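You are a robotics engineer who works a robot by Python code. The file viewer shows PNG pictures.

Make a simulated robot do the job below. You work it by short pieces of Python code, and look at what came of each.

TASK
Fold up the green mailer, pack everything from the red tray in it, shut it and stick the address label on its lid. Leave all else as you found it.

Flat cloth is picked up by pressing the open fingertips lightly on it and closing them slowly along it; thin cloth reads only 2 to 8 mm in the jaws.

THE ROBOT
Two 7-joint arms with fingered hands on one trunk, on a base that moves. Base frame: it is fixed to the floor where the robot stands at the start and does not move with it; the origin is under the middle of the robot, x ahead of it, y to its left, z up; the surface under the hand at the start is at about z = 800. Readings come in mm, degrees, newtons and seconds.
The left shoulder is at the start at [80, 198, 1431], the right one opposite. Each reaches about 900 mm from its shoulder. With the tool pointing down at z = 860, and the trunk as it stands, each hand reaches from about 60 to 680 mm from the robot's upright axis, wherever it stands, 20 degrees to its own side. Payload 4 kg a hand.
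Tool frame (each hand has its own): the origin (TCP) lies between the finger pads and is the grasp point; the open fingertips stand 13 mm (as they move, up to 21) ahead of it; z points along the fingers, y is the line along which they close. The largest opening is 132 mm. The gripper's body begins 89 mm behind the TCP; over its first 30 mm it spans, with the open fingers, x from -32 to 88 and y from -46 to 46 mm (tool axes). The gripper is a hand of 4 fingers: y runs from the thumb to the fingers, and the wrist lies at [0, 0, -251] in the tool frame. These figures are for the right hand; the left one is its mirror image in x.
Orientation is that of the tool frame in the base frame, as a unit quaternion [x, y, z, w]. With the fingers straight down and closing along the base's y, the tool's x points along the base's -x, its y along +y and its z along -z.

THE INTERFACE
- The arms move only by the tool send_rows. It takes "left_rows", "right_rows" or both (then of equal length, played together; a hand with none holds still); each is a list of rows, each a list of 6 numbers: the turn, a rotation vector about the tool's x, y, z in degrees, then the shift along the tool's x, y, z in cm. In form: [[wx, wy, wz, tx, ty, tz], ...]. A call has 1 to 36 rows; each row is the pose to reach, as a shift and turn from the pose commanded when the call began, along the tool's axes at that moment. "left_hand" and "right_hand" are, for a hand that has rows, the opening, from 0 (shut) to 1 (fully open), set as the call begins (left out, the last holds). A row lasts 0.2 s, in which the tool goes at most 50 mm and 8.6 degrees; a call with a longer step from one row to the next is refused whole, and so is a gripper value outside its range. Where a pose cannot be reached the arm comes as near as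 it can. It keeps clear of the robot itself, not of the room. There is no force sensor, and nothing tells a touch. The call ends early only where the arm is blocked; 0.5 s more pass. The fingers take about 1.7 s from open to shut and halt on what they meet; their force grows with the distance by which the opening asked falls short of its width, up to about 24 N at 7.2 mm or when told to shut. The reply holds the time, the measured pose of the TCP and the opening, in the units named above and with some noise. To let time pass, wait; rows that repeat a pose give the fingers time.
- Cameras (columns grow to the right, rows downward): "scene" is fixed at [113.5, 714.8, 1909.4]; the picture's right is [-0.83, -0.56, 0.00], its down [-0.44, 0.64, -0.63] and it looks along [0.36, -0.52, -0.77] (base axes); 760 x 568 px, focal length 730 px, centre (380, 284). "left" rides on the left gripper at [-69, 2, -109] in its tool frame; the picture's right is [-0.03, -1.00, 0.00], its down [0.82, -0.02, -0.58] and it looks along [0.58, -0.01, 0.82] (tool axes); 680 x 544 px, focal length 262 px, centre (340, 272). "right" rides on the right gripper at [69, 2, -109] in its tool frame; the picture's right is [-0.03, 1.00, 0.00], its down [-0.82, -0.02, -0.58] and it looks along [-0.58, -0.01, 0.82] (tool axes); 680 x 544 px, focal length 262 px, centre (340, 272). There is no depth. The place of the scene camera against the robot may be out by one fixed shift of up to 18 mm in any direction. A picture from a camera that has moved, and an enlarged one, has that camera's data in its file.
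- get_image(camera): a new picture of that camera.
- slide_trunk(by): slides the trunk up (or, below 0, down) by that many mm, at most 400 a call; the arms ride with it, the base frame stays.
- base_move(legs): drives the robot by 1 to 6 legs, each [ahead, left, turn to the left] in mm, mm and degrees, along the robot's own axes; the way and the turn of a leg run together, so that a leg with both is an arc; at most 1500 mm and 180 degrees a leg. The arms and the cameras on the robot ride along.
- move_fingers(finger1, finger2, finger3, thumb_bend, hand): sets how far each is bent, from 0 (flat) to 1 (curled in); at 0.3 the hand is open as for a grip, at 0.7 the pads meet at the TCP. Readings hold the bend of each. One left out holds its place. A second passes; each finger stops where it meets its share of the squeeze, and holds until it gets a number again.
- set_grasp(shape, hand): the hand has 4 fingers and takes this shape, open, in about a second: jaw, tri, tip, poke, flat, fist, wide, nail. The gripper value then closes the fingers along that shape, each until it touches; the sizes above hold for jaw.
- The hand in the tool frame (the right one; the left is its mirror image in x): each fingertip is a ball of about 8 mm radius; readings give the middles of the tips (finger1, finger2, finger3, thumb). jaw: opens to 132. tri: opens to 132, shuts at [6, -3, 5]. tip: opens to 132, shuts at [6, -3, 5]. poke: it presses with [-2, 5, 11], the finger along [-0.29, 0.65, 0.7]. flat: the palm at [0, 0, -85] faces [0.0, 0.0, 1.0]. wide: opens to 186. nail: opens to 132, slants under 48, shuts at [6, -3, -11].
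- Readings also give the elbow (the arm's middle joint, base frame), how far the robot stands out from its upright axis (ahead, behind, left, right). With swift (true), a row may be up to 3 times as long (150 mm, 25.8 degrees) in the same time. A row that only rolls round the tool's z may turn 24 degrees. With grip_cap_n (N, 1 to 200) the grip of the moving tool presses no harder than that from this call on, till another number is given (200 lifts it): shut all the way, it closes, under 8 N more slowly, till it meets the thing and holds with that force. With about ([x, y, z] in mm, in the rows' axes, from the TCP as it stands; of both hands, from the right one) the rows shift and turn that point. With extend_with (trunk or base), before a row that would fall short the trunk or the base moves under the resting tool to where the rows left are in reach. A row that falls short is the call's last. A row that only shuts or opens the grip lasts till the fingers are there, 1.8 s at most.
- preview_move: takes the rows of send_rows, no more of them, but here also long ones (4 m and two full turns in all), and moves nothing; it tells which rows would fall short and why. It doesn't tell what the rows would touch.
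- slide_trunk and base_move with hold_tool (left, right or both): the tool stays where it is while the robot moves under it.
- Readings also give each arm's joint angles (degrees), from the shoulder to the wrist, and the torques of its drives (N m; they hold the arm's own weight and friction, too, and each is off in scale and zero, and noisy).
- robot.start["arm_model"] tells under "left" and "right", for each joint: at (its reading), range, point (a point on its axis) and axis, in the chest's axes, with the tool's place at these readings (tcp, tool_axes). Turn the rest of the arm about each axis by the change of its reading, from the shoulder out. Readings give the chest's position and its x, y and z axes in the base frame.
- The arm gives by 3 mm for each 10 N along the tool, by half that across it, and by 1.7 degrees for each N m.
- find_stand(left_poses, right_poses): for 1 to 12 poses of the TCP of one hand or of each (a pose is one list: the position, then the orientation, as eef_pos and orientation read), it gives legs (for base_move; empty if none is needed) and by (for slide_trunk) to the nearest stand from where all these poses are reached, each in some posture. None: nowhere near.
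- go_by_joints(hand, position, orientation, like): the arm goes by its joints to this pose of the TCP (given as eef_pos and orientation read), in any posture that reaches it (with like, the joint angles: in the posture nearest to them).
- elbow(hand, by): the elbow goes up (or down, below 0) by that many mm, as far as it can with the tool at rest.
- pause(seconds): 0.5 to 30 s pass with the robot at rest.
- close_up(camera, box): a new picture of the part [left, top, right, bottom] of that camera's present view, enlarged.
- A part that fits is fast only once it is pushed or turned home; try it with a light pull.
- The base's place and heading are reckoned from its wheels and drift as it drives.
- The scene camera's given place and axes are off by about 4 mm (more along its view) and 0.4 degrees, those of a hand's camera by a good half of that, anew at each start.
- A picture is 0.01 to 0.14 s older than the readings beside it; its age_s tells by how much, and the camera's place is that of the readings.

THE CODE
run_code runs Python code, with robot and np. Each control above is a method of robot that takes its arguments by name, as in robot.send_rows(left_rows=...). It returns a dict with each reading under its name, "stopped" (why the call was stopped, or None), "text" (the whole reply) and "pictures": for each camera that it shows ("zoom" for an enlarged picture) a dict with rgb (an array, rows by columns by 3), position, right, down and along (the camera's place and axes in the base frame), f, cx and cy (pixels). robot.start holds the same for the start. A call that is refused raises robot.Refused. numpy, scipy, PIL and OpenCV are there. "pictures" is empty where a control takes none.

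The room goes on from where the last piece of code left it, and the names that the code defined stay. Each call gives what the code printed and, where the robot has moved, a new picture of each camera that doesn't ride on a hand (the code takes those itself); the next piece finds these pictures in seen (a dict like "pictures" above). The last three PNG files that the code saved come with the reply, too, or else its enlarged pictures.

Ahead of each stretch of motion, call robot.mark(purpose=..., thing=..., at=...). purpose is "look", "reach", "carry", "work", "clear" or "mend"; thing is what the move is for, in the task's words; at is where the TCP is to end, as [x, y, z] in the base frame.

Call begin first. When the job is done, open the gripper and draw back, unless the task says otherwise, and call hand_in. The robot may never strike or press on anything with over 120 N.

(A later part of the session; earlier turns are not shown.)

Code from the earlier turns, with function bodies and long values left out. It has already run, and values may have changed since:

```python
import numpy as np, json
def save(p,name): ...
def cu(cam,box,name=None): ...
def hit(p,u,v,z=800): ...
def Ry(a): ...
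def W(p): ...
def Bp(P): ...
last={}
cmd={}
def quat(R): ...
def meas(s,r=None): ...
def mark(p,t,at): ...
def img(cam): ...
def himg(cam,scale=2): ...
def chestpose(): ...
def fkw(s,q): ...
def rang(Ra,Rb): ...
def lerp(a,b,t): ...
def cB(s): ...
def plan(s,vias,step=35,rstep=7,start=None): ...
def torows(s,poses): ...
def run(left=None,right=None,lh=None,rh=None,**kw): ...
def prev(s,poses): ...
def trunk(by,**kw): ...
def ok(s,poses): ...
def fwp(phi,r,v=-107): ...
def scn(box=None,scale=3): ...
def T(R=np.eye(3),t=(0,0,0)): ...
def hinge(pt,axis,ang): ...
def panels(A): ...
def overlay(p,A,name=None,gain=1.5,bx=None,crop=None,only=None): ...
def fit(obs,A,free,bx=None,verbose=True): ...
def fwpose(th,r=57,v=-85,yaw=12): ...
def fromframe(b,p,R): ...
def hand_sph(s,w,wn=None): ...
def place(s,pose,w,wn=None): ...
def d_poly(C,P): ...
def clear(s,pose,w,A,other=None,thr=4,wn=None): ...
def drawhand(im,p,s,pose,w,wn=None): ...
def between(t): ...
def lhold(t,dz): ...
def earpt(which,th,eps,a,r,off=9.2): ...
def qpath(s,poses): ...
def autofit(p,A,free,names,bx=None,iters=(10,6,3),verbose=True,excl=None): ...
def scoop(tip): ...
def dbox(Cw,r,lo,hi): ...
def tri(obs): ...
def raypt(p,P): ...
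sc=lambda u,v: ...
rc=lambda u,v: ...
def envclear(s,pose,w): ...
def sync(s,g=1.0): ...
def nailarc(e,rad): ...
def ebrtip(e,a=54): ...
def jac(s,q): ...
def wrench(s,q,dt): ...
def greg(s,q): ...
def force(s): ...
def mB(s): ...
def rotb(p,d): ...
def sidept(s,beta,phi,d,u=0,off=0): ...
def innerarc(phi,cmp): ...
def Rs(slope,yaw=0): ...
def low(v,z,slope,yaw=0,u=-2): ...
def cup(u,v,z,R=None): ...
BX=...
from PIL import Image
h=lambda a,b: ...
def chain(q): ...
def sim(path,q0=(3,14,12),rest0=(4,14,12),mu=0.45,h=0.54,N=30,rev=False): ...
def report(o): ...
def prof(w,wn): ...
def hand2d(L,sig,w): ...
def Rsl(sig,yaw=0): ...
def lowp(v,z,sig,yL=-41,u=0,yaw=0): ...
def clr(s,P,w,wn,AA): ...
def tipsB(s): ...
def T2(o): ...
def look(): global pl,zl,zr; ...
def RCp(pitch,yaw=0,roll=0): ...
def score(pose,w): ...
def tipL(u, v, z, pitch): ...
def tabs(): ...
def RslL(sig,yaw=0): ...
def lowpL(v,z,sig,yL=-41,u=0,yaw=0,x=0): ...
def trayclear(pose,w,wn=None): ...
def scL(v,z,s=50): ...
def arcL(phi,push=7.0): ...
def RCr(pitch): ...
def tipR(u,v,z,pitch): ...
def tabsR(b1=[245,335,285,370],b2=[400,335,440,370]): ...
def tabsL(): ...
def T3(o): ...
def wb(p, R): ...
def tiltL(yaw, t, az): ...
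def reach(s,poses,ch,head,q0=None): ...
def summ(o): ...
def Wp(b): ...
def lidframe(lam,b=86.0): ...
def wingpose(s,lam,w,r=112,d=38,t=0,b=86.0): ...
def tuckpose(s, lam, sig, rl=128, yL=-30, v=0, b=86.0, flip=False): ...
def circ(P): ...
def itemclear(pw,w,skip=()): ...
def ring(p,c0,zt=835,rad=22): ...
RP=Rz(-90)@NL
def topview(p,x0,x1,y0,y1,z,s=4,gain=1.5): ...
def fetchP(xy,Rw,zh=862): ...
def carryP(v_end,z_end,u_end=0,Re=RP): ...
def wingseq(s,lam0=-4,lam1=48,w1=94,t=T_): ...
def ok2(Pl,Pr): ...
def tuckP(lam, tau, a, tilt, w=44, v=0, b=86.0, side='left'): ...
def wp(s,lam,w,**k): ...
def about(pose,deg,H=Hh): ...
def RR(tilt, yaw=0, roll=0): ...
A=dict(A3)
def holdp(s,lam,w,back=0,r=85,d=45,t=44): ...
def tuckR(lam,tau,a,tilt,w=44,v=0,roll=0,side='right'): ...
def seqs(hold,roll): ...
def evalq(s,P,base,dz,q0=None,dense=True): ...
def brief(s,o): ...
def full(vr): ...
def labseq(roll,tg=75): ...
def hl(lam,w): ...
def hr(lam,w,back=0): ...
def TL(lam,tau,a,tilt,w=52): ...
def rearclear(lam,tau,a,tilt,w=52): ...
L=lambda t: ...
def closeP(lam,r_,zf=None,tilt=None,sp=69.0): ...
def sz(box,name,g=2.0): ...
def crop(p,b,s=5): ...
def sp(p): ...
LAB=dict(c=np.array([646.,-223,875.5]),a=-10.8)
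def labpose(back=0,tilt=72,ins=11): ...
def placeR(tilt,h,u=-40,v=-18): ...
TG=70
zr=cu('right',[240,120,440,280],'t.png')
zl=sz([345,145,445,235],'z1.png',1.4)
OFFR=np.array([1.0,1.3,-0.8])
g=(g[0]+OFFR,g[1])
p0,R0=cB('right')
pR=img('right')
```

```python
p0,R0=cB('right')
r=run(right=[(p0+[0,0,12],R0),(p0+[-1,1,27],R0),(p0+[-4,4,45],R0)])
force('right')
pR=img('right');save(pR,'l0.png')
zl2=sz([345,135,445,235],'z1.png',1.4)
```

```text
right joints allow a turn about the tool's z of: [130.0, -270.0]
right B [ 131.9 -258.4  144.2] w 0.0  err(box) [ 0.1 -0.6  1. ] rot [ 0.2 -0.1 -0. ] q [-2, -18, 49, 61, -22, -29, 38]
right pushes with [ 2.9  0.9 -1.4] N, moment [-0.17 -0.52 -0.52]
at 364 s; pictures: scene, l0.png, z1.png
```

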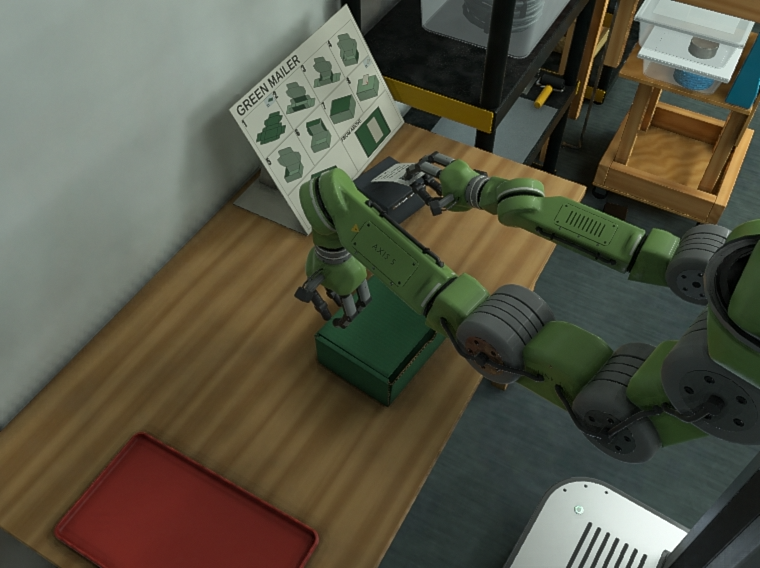

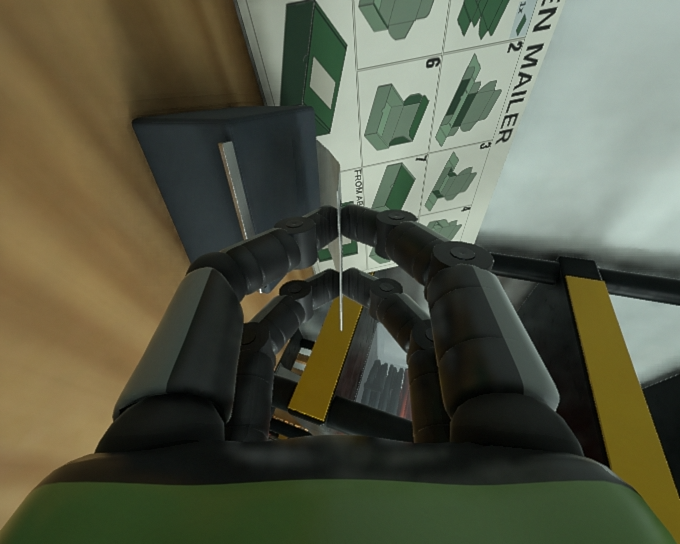

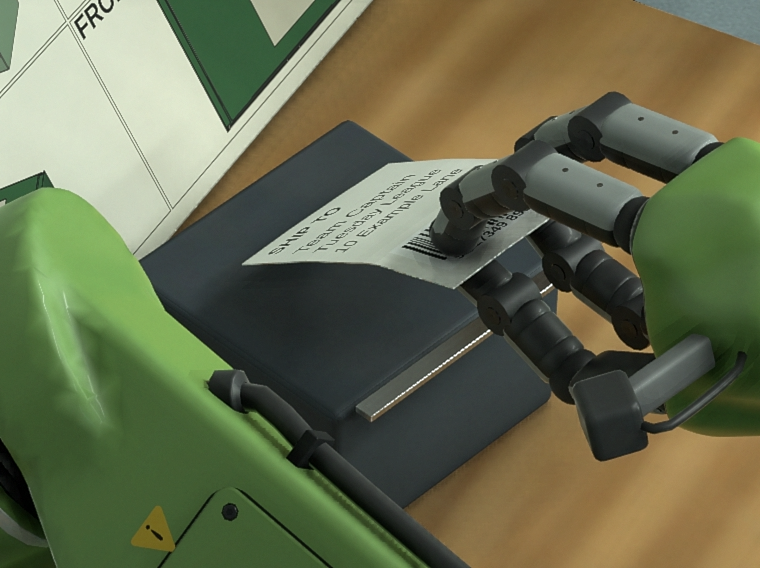

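```python
zr=cu('right',[290,110,390,210],'t.png')
Pm,Rm=meas('right')
for a_,b_ in [((242,265),(316.5,137)),((455,289),(339.5,190)),((375,265),(339,170))]:
    X=tri([(zl2,a_),(pR,b_)]);print(X,'tool',(Rm.T@(X[0]-Pm)).round(1))
```

```text
(array([ 749.16430277, -199.49346743,  893.9606963 ]), [0.9, 0.9]) tool [ 37.8 -16.1 103.4]
(array([ 649.20152574, -182.75111192,  948.52452963]), [0.1, 0.1]) tool [ 35.7   0.6 -10.5]
(array([ 687.25906048, -192.47946289,  933.23006242]), [0.7, 0.7]) tool [33.2 -0.4 31.6]
at 364 s; pictures: t.png
```

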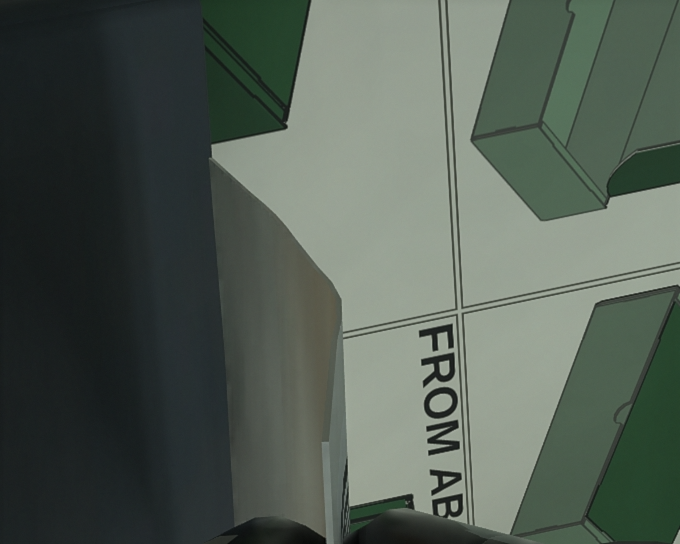

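```python
def plR(tilt,u,h,v=-17.3):
    R=RR(tilt,0,180);return (np.array([u,v,h])-5*R[:,2],R)
c0=cB('right');hv=plR(70,-22,137)
P=plan('right',[(np.array([85,-215,153.]),lerp(c0,hv,0.3)[1],30),(np.array([-5,-100,153.]),lerp(c0,hv,0.9)[1],38),(hv[0]+[0,-15,10],hv[1],30),hv+(15,)])
print(len(P),ok('right',P),[c for x in P for c in clear('right',x,0,A,other=('left',cB('left'),6),thr=10)])
r=run(right=P)
pR=img('right');pL=img('left')
Image.fromarray(np.hstack([overlay(pL,A,gain=1.1,only=['lid']),overlay(pR,A,gain=1.1,only=['lid'])])).save('t.png')
zs=sz([300,240,490,410],'z1.png',1.5)
```

```text
10 every row is in reach []
right joints allow a turn about the tool's z of: [90.0, -280.0]
right B [-28.2 -16.8 138.9] w 0.0  err(box) [-1.5  0.5  0.2] rot [-0.2  0.1 -0.1] q [-46, -27, 44, 75, -46, -62, 86]
at 366 s; pictures: scene, t.png, z1.png
```

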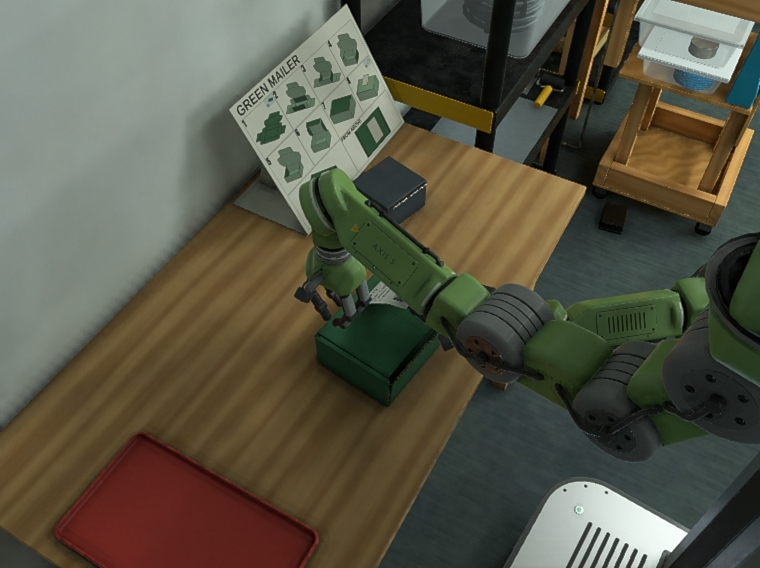

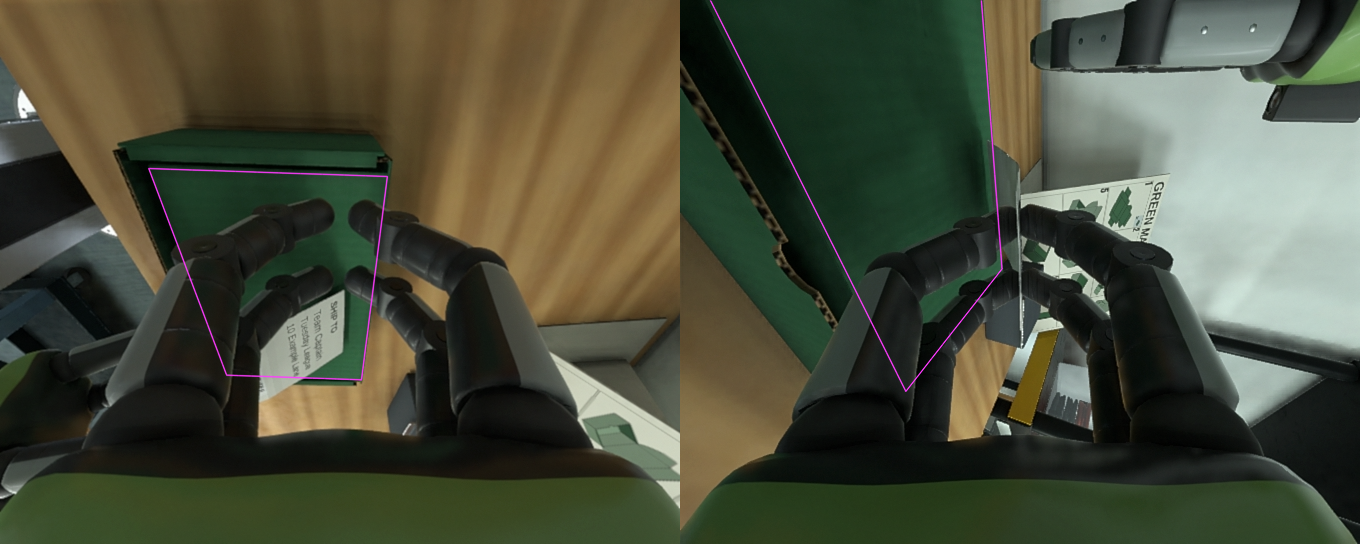

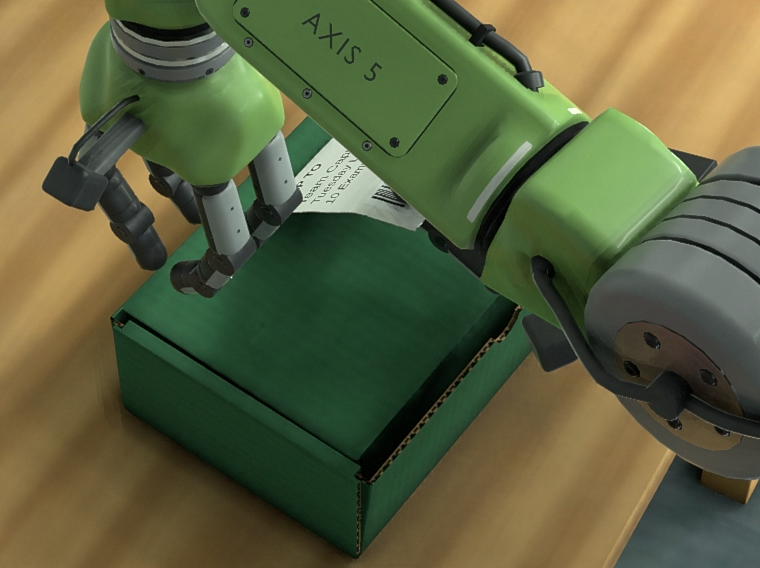

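```python
zL=cu('left',[240,270,400,400],'l0.png');zR=cu('right',[280,120,380,220],'l1.png')
X=tri([(pL,(344.5,290)),(pR,(314.5,143))]);print(X,Bp(X[0]))
print([Bp(hit(pL,*u,800+Bp(X[0])[2])).round(1) for u in [(344.5,290),(342,351)]])
print('lid corners',[Bp(hit(pL,*u,z_)).round(1) for u,z_ in [((389,177),877.5),((149,167),874),((361,381),877.5)]])
```

```text
(array([591.43748895,  63.32035357, 886.83063424]), [3.8, 3.8]) [59.05078557 21.61668696 86.83063424]
[array([58.3, 26.4, 86.8]), array([ 58.7, -47.6,  86.8])]
lid corners [array([ 83.4, 110.5,  77.5]), array([-66.6, 111.8,  74. ]), array([  81.9, -111. ,   77.5])]
at 366 s; pictures: l0.png, l1.png
```

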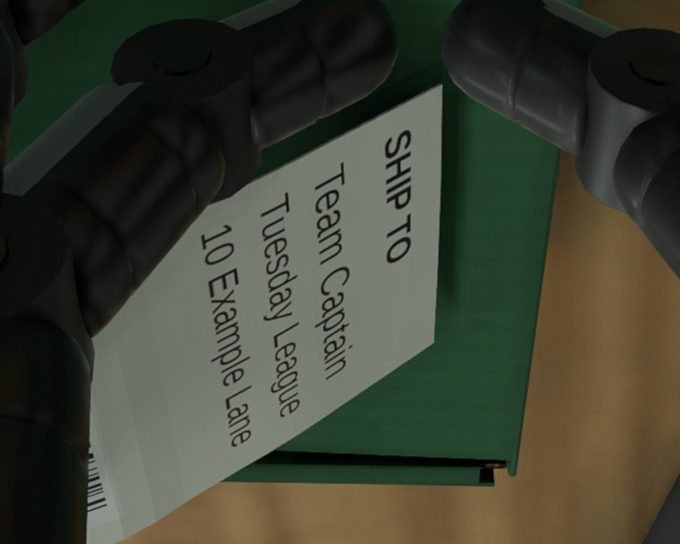

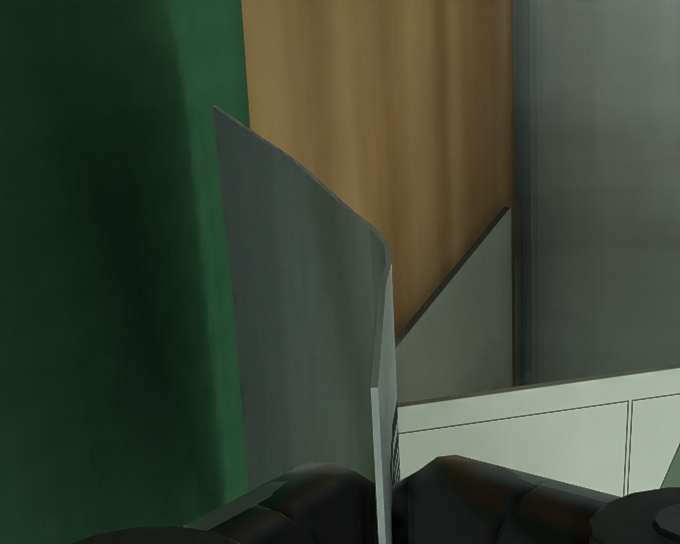

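```python
X=tri([(zL,(442,86)),(zR,(214,106))]);Xb=Bp(X[0]);print(X,Xb)
for zz in (82,84,86,88): print(zz,[Bp(hit(zL,*u,800+zz)).round(1) for u in [(442,86),(434,343)]])
```

```text
(array([591.00593773,  63.42042292, 883.1210138 ]), [0.9, 0.9]) [58.61528013 21.69783706 83.1210138 ]
82 [array([58.5, 21.9, 82. ]), array([ 59.4, -55.2,  82. ])]
84 [array([58.4, 23.5, 84. ]), array([ 59.3, -52.7,  84. ])]
86 [array([58.3, 25.2, 86. ]), array([ 59.2, -50.1,  86. ])]
88 [array([58.2, 26.8, 88. ]), array([ 59.1, -47.5,  88. ])]
at 366 s; pictures: none, as the robot has not moved
```

```python
vv=-18.8
Pr=[plR(70,-16.5,135,vv),plR(70,-15.5,131,vv),plR(68,-21.5,122,vv),plR(63,-26,112,vv),plR(58,-28.3,104,vv),plR(53,-29.5,97.5,vv)]
Pl=[(np.array([52,85,135.]),RP),(np.array([52,75,134.]),RP),(np.array([52,48,131.]),RP),(np.array([52,18,124.]),RP),(np.array([52,-8,115.]),RP),(np.array([52,-18,106.]),RP)]
print([clear('right',a,0,A,other=('left',b,6),thr=4) for a,b in zip(Pr,Pl)],ok2(Pl,Pr)[:50])
r=run(left=Pl,right=Pr)
pR=img('right');pL=img('left')
Image.fromarray(np.hstack([overlay(pL,A,gain=1.1,only=['lid']),overlay(pR,A,gain=1.1,only=['lid'])])).save('t.png')
zs=sz([300,240,490,410],'z1.png',1.5)
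```

```text
[[], [], [], [], [], ['f31-f 4']] every row is in reach
left fingertips at the last 
left joints allow a turn about the tool's z of: [50.0, -300.0]
right joints allow a turn about the tool's z of: [100.0, -250.0]
left B [ 52.  -16.9 108.3] w 6.3  err(box) [-0.   1.1  2.3] rot [ 0.2 -0.1  0.1] q [-19, 32, 34, 29, 38, -116, -125]
right B [-34.5 -18.6 101.9] w 0.0  err(box) [-1.   0.2  1.4] rot [-0.1 -0.2 -0.1] q [-42, -26, 50, 72, -22, -70, 73]
at 368 s; pictures: scene, t.png, z1.png
```

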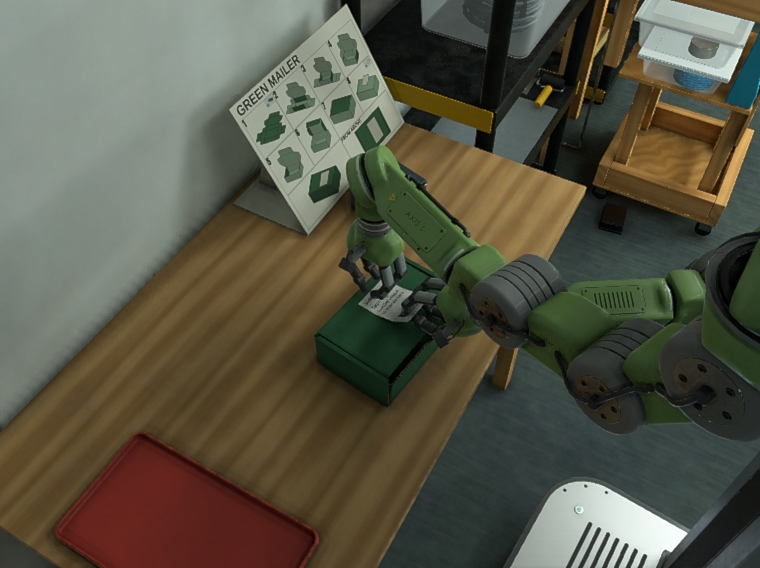

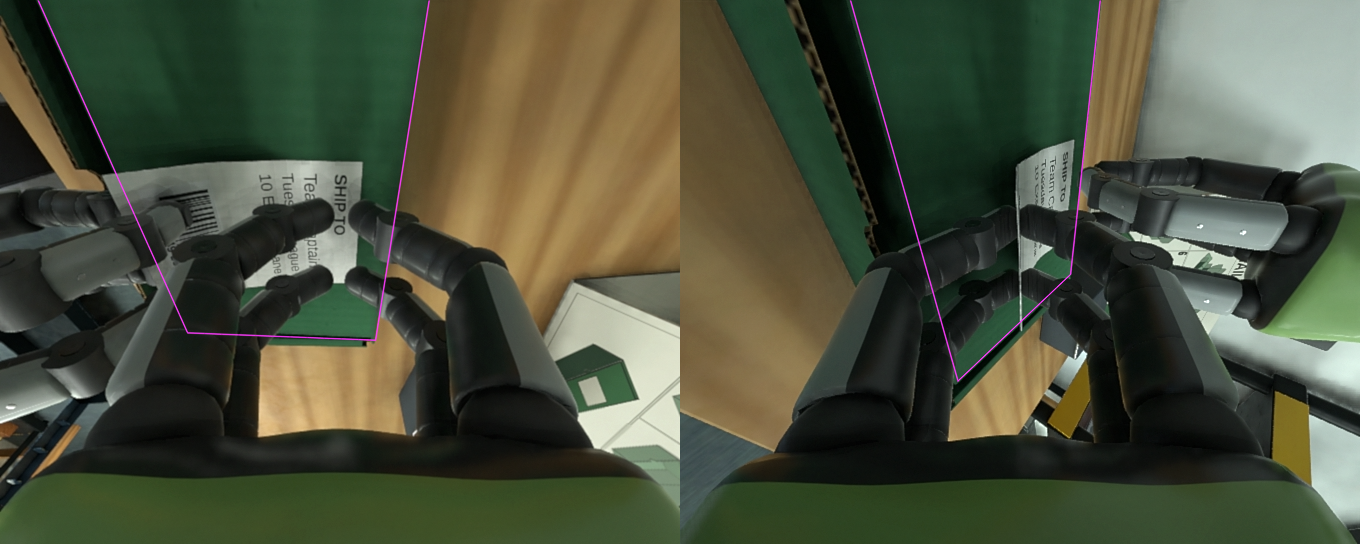

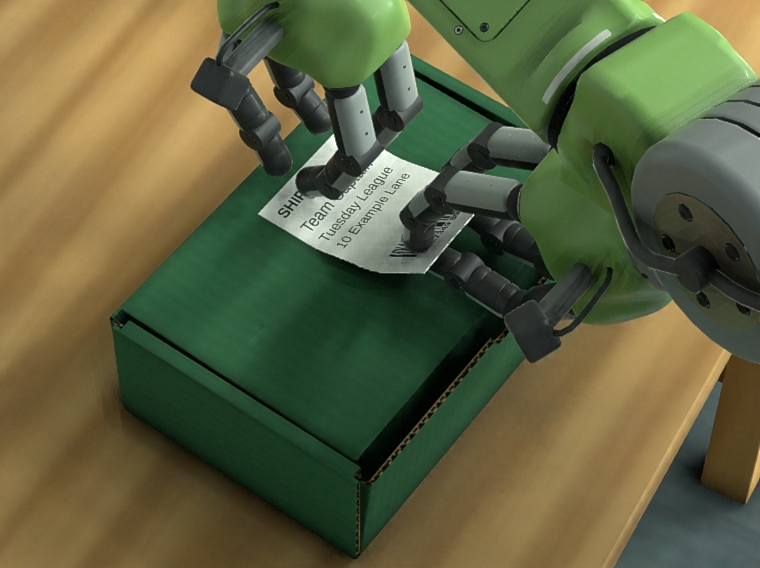

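```python
e=[Bp(hit(pL,*u,877.7)).round(1) for u in [(363,162),(357,282)]];print(e)
uf=(e[0][0]+e[1][0])/2;vc=(e[0][1]+e[1][1])/2
if abs(uf-65.5)<5 and abs(vc+18)<5:
    mark('work','press the address label onto the lid',W(np.array([uf-17,-18,88.])))
    up=uf-17
    r=run(left=[(np.array([up,vc-1,95.]),RP),(np.array([up,vc-1,88.]),RP),(np.array([up,vc-1,83.]),RP)]);force('left')
    print(tipsB('left'))
    pR=img('right');pL=img('left')
    Image.fromarray(np.hstack([overlay(pL,A,gain=1.1,only=['lid']),overlay(pR,A,gain=1.1,only=['lid'])])).save('t.png')
```

```text
[array([61.9, 23.6, 77.7]), array([ 63.8, -51.6,  77.7])]
left joints allow a turn about the tool's z of: [50.0, -300.0]
left B [ 46.9 -13.6  91.4] w 6.7  err(box) [1.1 1.4 8.4] rot [ 0.1 -0.7  0.1] q [-19, 31, 32, 30, 37, -113, -126]
left pushes with [ 12.   -4.5 -12. ] N, moment [0.64 2.78 0.04]
[[ 35.6   4.4  86.4]
 [ 35.6 -32.   86.1]
 [ 56.4 -32.1  87.5]
 [ 56.8   5.1  87. ]]
at 369 s; pictures: scene, t.png
```

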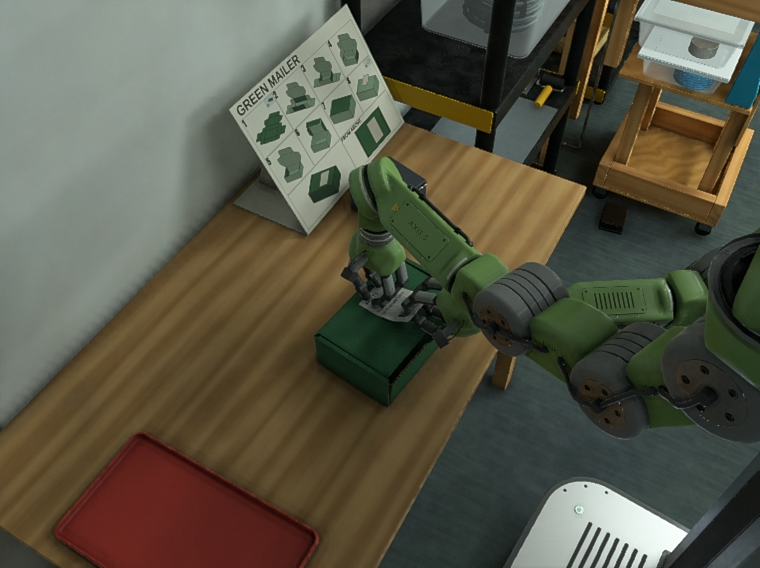

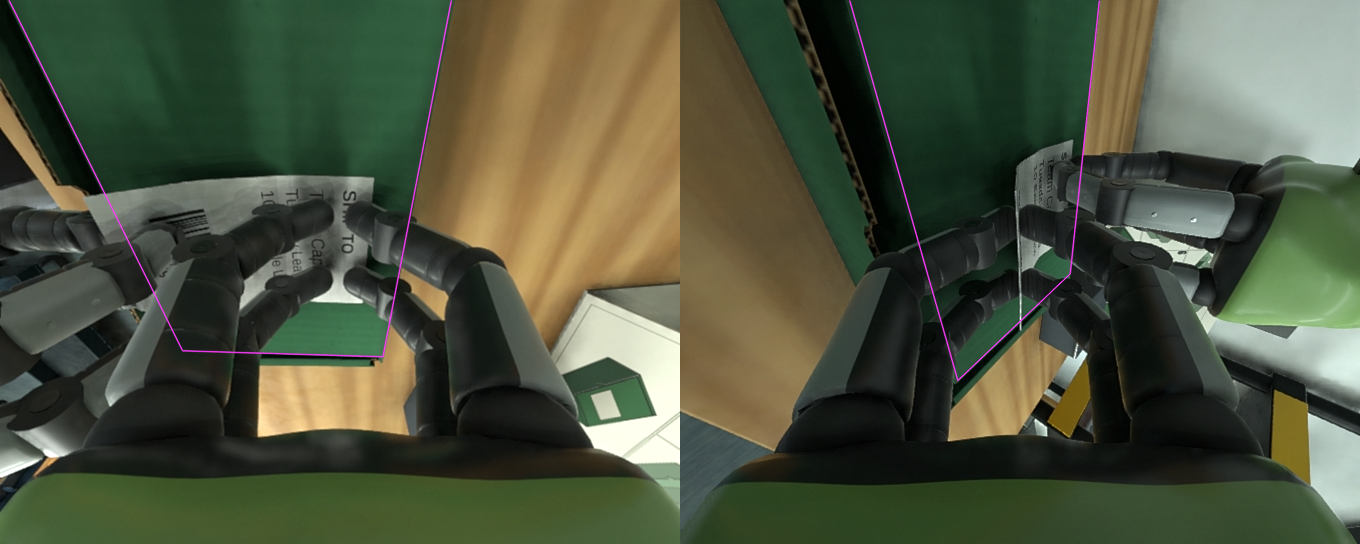

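```python
q0,Q0=cB('right');zb=-Q0[:,2]
PR=[(q0+[0,0,1],Q0),(q0+6*zb+[0,0,1],Q0),(q0+16*zb+[0,0,1],Q0),(q0+30*zb+[0,0,1],Q0)]
PR2=plan('right',[(q0+55*zb+[0,-25,3],Q0,30),(np.array([-100,-180,190.]),RR(45,0,180),42)],start=PR[-1])
print(ok('right',PR+PR2),[clear('right',x,9,A,other=('left',cB('left'),6),thr=2) for x in PR+PR2],[q[1][:2] for q in qpath('right',PR+PR2)])
mark('clear','address label',W(PR2[-1][0]))
r=run(right=PR,rh=9/132)
pR=img('right');pL=img('left')
Image.fromarray(np.hstack([overlay(pL,A,gain=1.1,only=['lid']),overlay(pR,A,gain=1.1,only=['lid'])])).save('t.png')
```

```text
every row is in reach [['HAND f12-f10 10'], ['HAND f12-f10 13'], ['HAND f1tip-f10 19'], [], [], [], [], [], []] [[-41, -26], [-42, -27], [-43, -29], [-44, -31], [-44, -37], [-40, -43], [-34, -49], [-26, -54], [-17, -58]]
right joints allow a turn about the tool's z of: [100.0, -250.0]
right B [-57.4 -18.7 121.1] w 8.7  err(box) [0.  0.1 1.5] rot [ 0.1 -0.3 -0.2] q [-44, -31, 53, 76, -20, -74, 75]
at 371 s; pictures: scene, t.png
```

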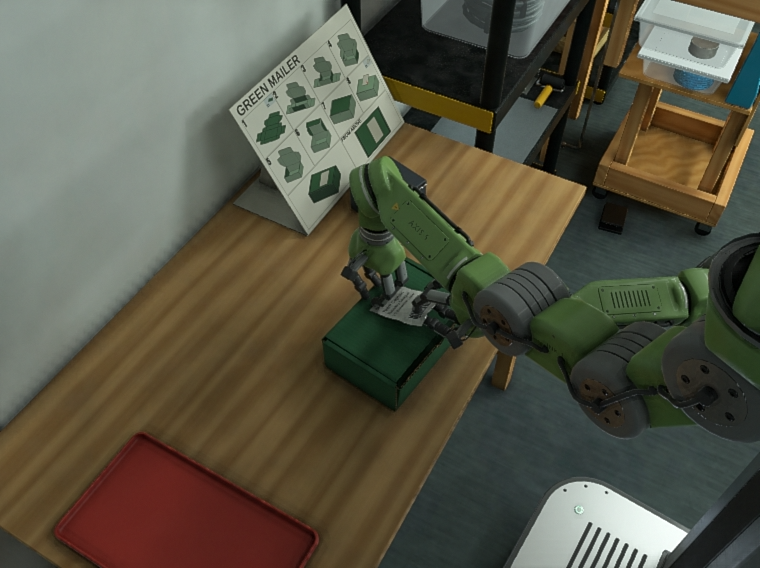

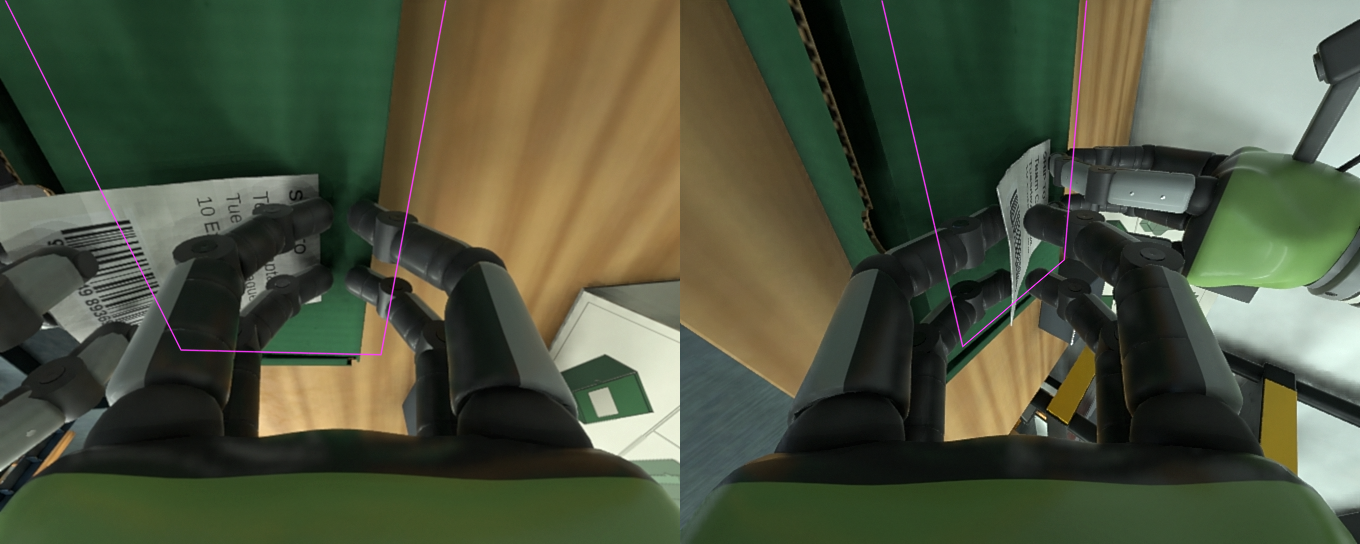

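```python
zR=cu('right',[250,130,420,340],'l1.png');Image.fromarray(np.clip(zR['rgb']*1.8,0,255).astype(np.uint8)).save('l1.png')
zs=sz([310,260,480,415],'z1.png',1.7)
zL=cu('left',[0,140,340,412]);Image.fromarray(np.clip(zL['rgb']*1.7,0,255).astype(np.uint8)).save('l0.png')
force('left');force('right');print(tipsB('right'),tipsB('left'),last['right_fingertips'])
```

```text
left pushes with [  3.2  -1.  -11.7] N, moment [0.41 1.03 0.06]
right pushes with [-3.4 -2.5  1.3] N, moment [ 0.42 -0.45  0.38]
[[-4.870e+01 -1.000e+00  1.260e+02]
 [-4.630e+01 -3.700e+01  1.259e+02]
 [-5.940e+01 -3.670e+01  1.108e+02]
 [-6.040e+01  1.000e-01  1.104e+02]] [[ 36.2   3.   86.3]
 [ 36.2 -33.4  86. ]
 [ 58.2 -32.9  87.1]
 [ 58.1   3.2  86.3]] [[17.8, 9.1, 4.0], [-18.2, 10.6, 6.1], [-18.0, -9.4, 4.6], [18.8, -10.4, 4.0]]
at 371 s; pictures: l1.png, z1.png, l0.png
```

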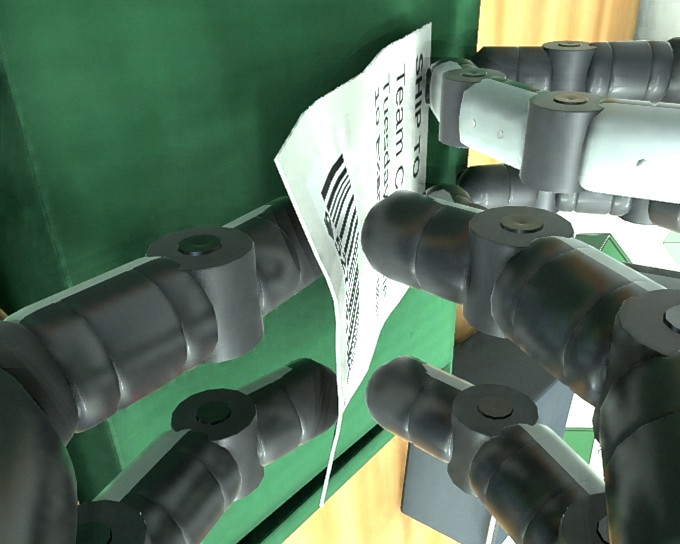

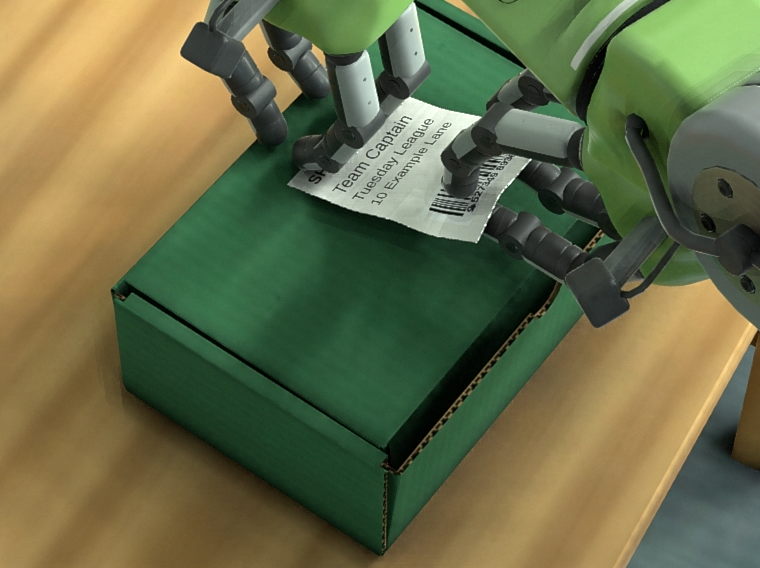

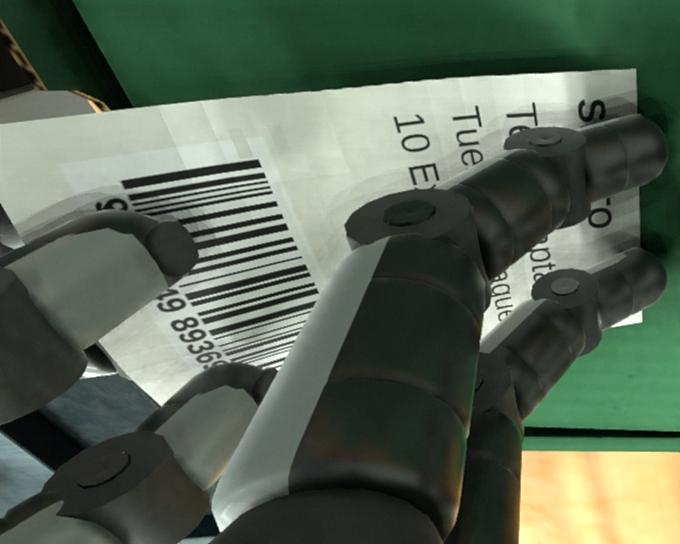

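```python
A4,B4=fit([(zs,'f',2,(396,472)),(zs,'b',2,(114,291)),(zs,'floor',3,(383,553)),(pL,'lid',(0,1),(402,5)),(pL,'lid',(0,1),(381,198)),(pL,'lid',0,(359,356)),(pR,'f',(2,3),(810-680,50)),(pR,'f',(2,3),(850-680,170))],A,['x','y','a'])
BX['c']=B4['c'];BX['a']=B4['a']
for nm,o in [('farL',[(zs,(287,185)),(zR,(431,23)),(zL,(636,68))]),('frontL',[(zs,(477,243)),(zR,(275,160))])]:
    X=tri(o);print(nm,Bp(X[0]).round(1),X[1])
print([Bp(hit(zL,*u,877.7)).round(1) for u in [(636,68),(641,322)]])
print(tipsB('right'),tipsB('left'))
Image.fromarray(np.hstack([overlay(pL,A,gain=1.1,only=['lid','f','b']),overlay(pR,A,gain=1.1,only=['lid','f'])])).save('t.png')
```

```text
{'x': 515.3, 'y': 42.9, 'a': -2.5} res [ 0.6 -0.4 -0.2 -0.4 -0.7  0.7 -1.4 -2.   0.4  0.4 -0.7 -2.3]
farL [53.9 21.9 78.8] [0.5, 1.4, 1.9]
frontL [-54.7  19.4 118.3] [0.1, 0.1]
[array([54.1, 23.6, 77.7]), array([ 53.9, -53.6,  77.7])]
[[-32.6   1.1 126. ]
 [-30.1 -34.9 125.9]
 [-43.3 -34.7 110.8]
 [-44.2   2.2 110.4]] [[ 52.3   5.   86.3]
 [ 52.3 -31.4  86. ]
 [ 74.3 -30.9  87.1]
 [ 74.2   5.2  86.3]]
at 371 s; pictures: t.png
```

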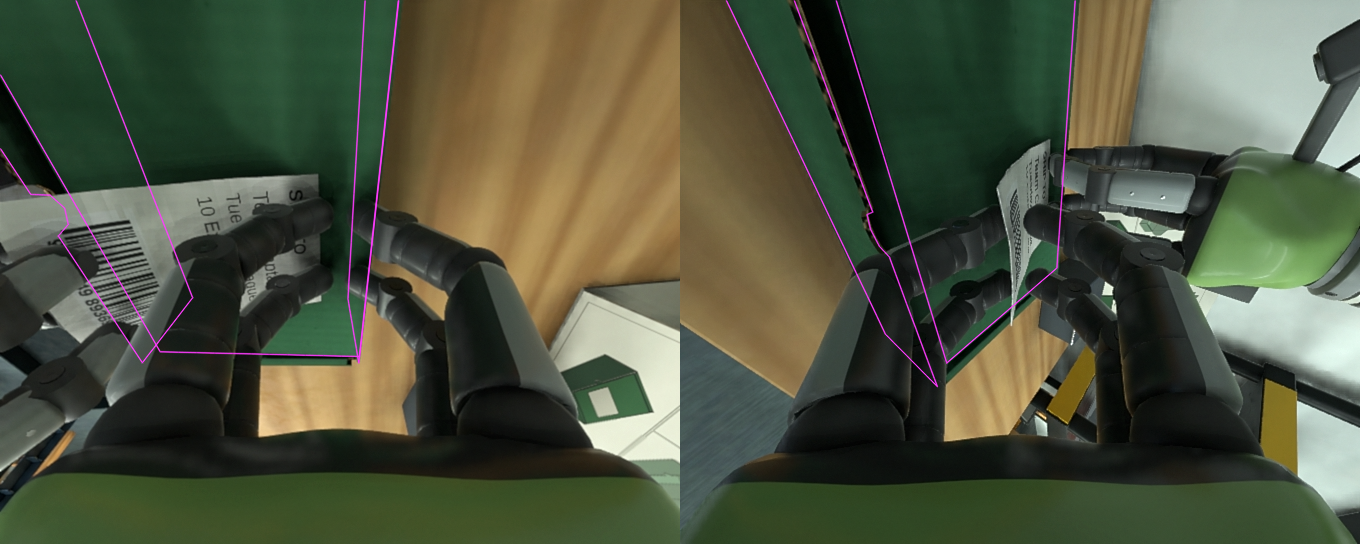

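```python
mark('mend','address label, dragged off its place',W(plR(70,-16.5,138,-18.8)[0]))
r=run(right=[cB('right')],rh=0,grip_cap_n=8)
print(last['right_fingertips'])
p0,R0=cB('left');c0=cB('right');hv=plR(70,-19,139,-18.8)
Pl=[(p0+[0,0,12],RP),(p0+[-2,0,26],RP),(p0+[-4,0,36],RP)]+[(p0+[-4,0,38],RP)]*3
Pr=[c0,c0]+[lerp(c0,hv,t) for t in (0.25,0.5,0.75,1)]
print(c0[0],hv[0],[clear('right',a,0,A,other=('left',b,6),thr=4) for a,b in zip(Pr,Pl)])
r=run(left=Pl,right=Pr)
pR=img('right');pL=img('left')
Image.fromarray(np.hstack([overlay(pL,A,gain=1.1,only=['lid']),overlay(pR,A,gain=1.1,only=['lid'])])).save('t.png')
zs=sz([310,260,480,415],'z1.png',1.7)
```

```text
right joints allow a turn about the tool's z of: [100.0, -250.0]
right B [-41.4 -16.7 121.3] w 4.1  err(box) [-0.1  0.1  1.7] rot [ 0.1 -0.3 -0.2] q [-44, -31, 53, 76, -20, -74, 75]
[[17.8, 4.8, 5.5], [-18.8, 5.0, 4.9], [-17.9, -10.4, 4.8], [17.8, -11.7, 4.7]]
[-41.30358458 -16.74663743 119.56352581] [-23.6984631  -18.8        140.71010072] [[], [], [], [], [], ['HAND f1tip-f10 17']]
left joints allow a turn about the tool's z of: [50.0, -300.0]
right joints allow a turn about the tool's z of: [90.0, -280.0]
left B [ 57.8 -11.6 122.7] w 6.9  err(box) [-0.2  1.3  1.7] rot [ 0.1 -0.1  0.1] q [-19, 28, 40, 30, 41, -121, -122]
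right B [-23.4 -18.7 141.2] w 3.8  err(box) [0.3 0.1 0.5] rot [ 0.   0.3 -0.1] q [-47, -29, 45, 77, -45, -63, 87]
at 374 s; pictures: scene, t.png, z1.png
```

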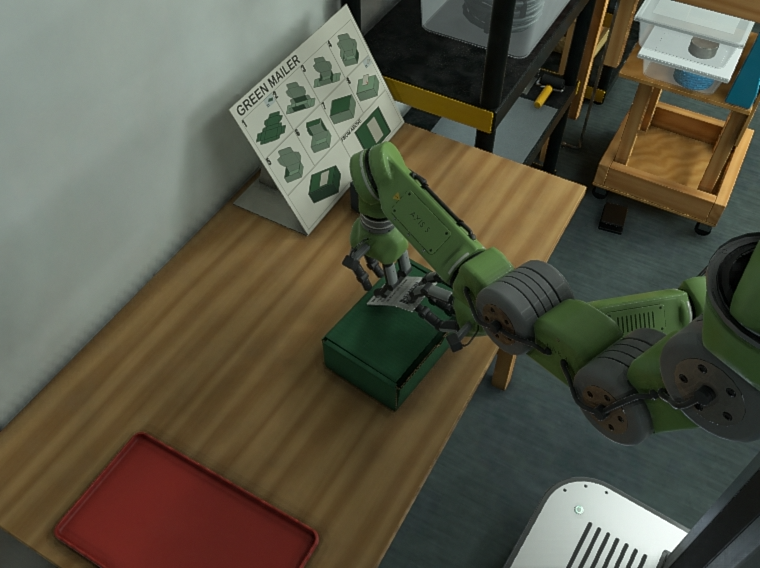

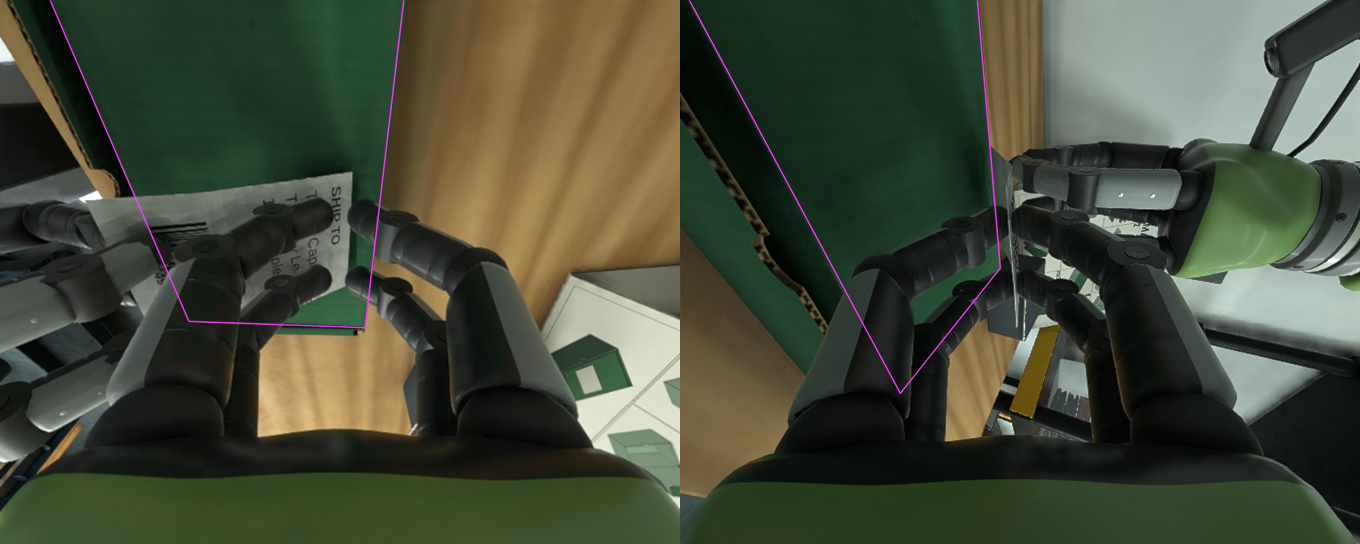

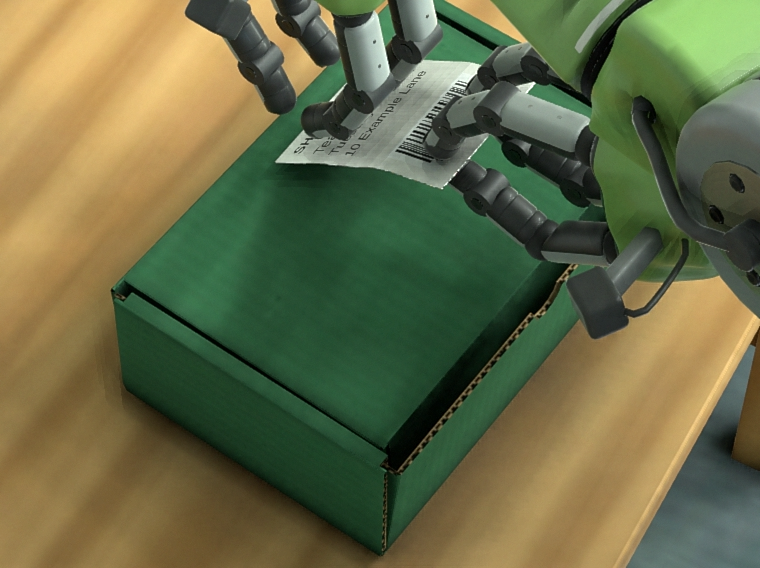

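```python
zL=cu('left',[260,150,400,310]);zR=cu('right',[290,130,390,350])
Image.fromarray(np.clip(zL['rgb']*1.6,0,255).astype(np.uint8)).save('l0.png');Image.fromarray(np.clip(zR['rgb']*1.9,0,255).astype(np.uint8)).save('l1.png')
X=tri([(zs,(276,162)),(pL,(352.5,172))]);print(Bp(X[0]),X[1]);X=tri([(zs,(443,189)),(pL,(85,200))]);print(Bp(X[0]),X[1])
print(last['right_fingertips'],last['right_bend'],tipsB('right'))
```

```text
[63.53581583 18.933624   86.4818699 ] [1.1, 1.1]
[-33.76773524  19.94149752 141.01790313] [1.7, 1.7]
[[17.6, 2.7, 4.1], [-18.1, 3.6, 5.9], [-18.3, -6.8, 5.1], [19.5, -10.1, 3.4]] [0.72, 0.72, 0.7, 0.67] [[-18.6  -1.1 142.3]
 [-16.6 -36.8 142.5]
 [-21.  -37.  133.1]
 [-23.7   0.8 130.6]]
at 374 s; pictures: l0.png, l1.png
```

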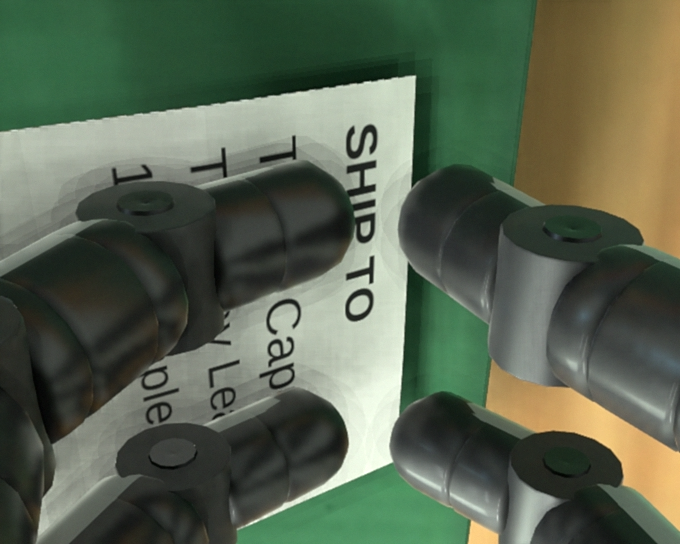

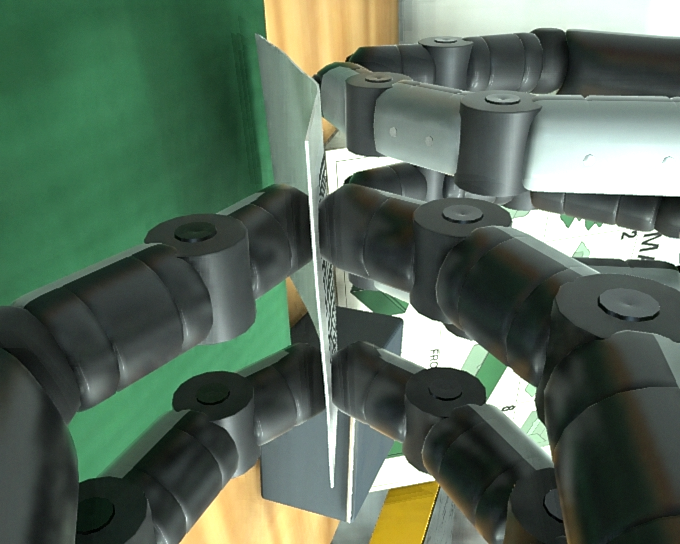

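```python
def hh(pr,wr,pl_,wl):
    C,r_,l=place('right',pr,wr);C2,r2,l2=place('left',pl_,wl);D=np.linalg.norm(C[:,None]-C2,axis=-1)-r_[:,None]-r2;return round(D.min())
for tilt,u_,h_ in [(53,-28,98),(58,-27,102),(62,-26,106)]:
    x=plR(tilt,u_,h_,-18.8);y=x[1][:,1]
    xo=(x[0]+12*y,x[1])
    for lean,u0 in [(0,51),(8,50),(15,48)]:
        R=Ry(lean)@RP;pl_=(np.array([u0,-18,87.])-5*R[:,2],R)
        print(tilt,lean,'closed',hh(x,0,pl_,6),'open',hh(xo,32,pl_,6),clear('right',x,0,A,thr=5),clear('right',xo,32,A,thr=5),qpath('left',[pl_]))
```

```text
53 0 closed 18 open -3 ['f31-f 4'] [] [(0, [-20, 28, 36, 31, 38, -116, -124])]
53 8 closed 26 open 5 ['f31-f 4'] [] [(0, [-19, 43, 24, 21, 42, -117, -124])]
53 15 closed 31 open 10 ['f31-f 4'] [] [(1, [-18, 71, -12, 19, 41, -112, -128])]
58 0 closed 18 open -3 ['f31-f 4'] [] [(0, [-20, 28, 36, 31, 38, -116, -124])]
58 8 closed 26 open 4 ['f31-f 4'] [] [(0, [-19, 43, 24, 21, 42, -117, -124])]
58 15 closed 31 open 10 ['f31-f 4'] [] [(1, [-18, 71, -12, 19, 41, -112, -128])]
62 0 closed 17 open -1 ['f30-f 3'] [] [(0, [-20, 28, 36, 31, 38, -116, -124])]
62 8 closed 25 open 4 ['f30-f 3'] [] [(0, [-19, 43, 24, 21, 42, -117, -124])]
62 15 closed 30 open 9 ['f30-f 3'] [] [(1, [-18, 71, -12, 19, 41, -112, -128])]
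at 374 s; pictures: none, as the robot has not moved
```

```python
for tilt,u_,h_ in [(53,-28,99),(50,-28,98)]:
    x=plR(tilt,u_,h_,-18.8);y=x[1][:,1]
    for sh,w in [(6,28),(8,30),(7,34)]:
        xo=(x[0]+sh*y,x[1])
        R=Ry(7)@RP;pl_=(np.array([49,-18,87.])-5*R[:,2],R)
        print(tilt,sh,w,'open',hh(xo,w,pl_,6),clear('right',xo,w,A,thr=9))
```

```text
53 6 28 open 9 ['f31-f 6', 'f3tip-lid 4', 'th1-tuck 8']
53 8 30 open 6 ['f31-f 7', 'thtip-lid 5']
53 7 34 open 6 ['f31-f 5', 'thtip-lid 2', 'th1-tuck 7']
50 6 28 open 8 ['f31-f 7', 'thtip-lid 3', 'th1-tuck 9']
50 8 30 open 6 ['f31-f 8', 'thtip-lid 4']
50 7 34 open 5 ['f31-f 7', 'thtip-lid 2', 'th1-tuck 8']
at 374 s; pictures: none, as the robot has not moved
```

```python
vv=-18.3
Pr=[plR(70,-17.8,134,vv),plR(70,-17.5,130,vv),plR(68,-22,122,vv),plR(63,-25.5,112,vv),plR(58,-27.3,104,vv),plR(53,-28,98.5,vv)]
RL9=Ry(9)@RP;c0=cB('left');hl_=(np.array([46,-19,101.])-5*RL9[:,2],RL9)
Pl=[lerp(c0,hl_,t) for t in (0.05,0.12,0.25,0.5,0.75,1)]
print([hh(a,0,b,0) for a,b in zip(Pr,Pl)],ok2(Pl,Pr)[:40])
mark('carry','address label onto the mailer lid',W(Pr[-1][0]))
r=run(left=Pl,right=Pr,lh=0)
pR=img('right');pL=img('left')
Image.fromarray(np.hstack([overlay(pL,A,gain=1.1,only=['lid']),overlay(pR,A,gain=1.1,only=['lid'])])).save('t.png')
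zs=sz([310,260,480,415],'z1.png',1.7)
```

```text
[18, 19, 26, 30, 30, 27] every row is in reach
left fingertips at
left joints allow a turn about the tool's z of: [50.0, -300.0]
right joints allow a turn about the tool's z of: [100.0, -250.0]
left B [ 47.4 -20.  106.7] w 0.0  err(box) [ 0.7 -1.   0.8] rot [0.1 0.  0.1] q [-19, 41, 29, 20, 44, -121, -122]
right B [-33.1 -18.9 100.7] w 2.5  err(box) [-1.1 -0.6 -0.8] rot [-0.1  0.   0.2] q [-43, -29, 51, 74, -21, -71, 74]
at 376 s; pictures: scene, t.png, z1.png
```

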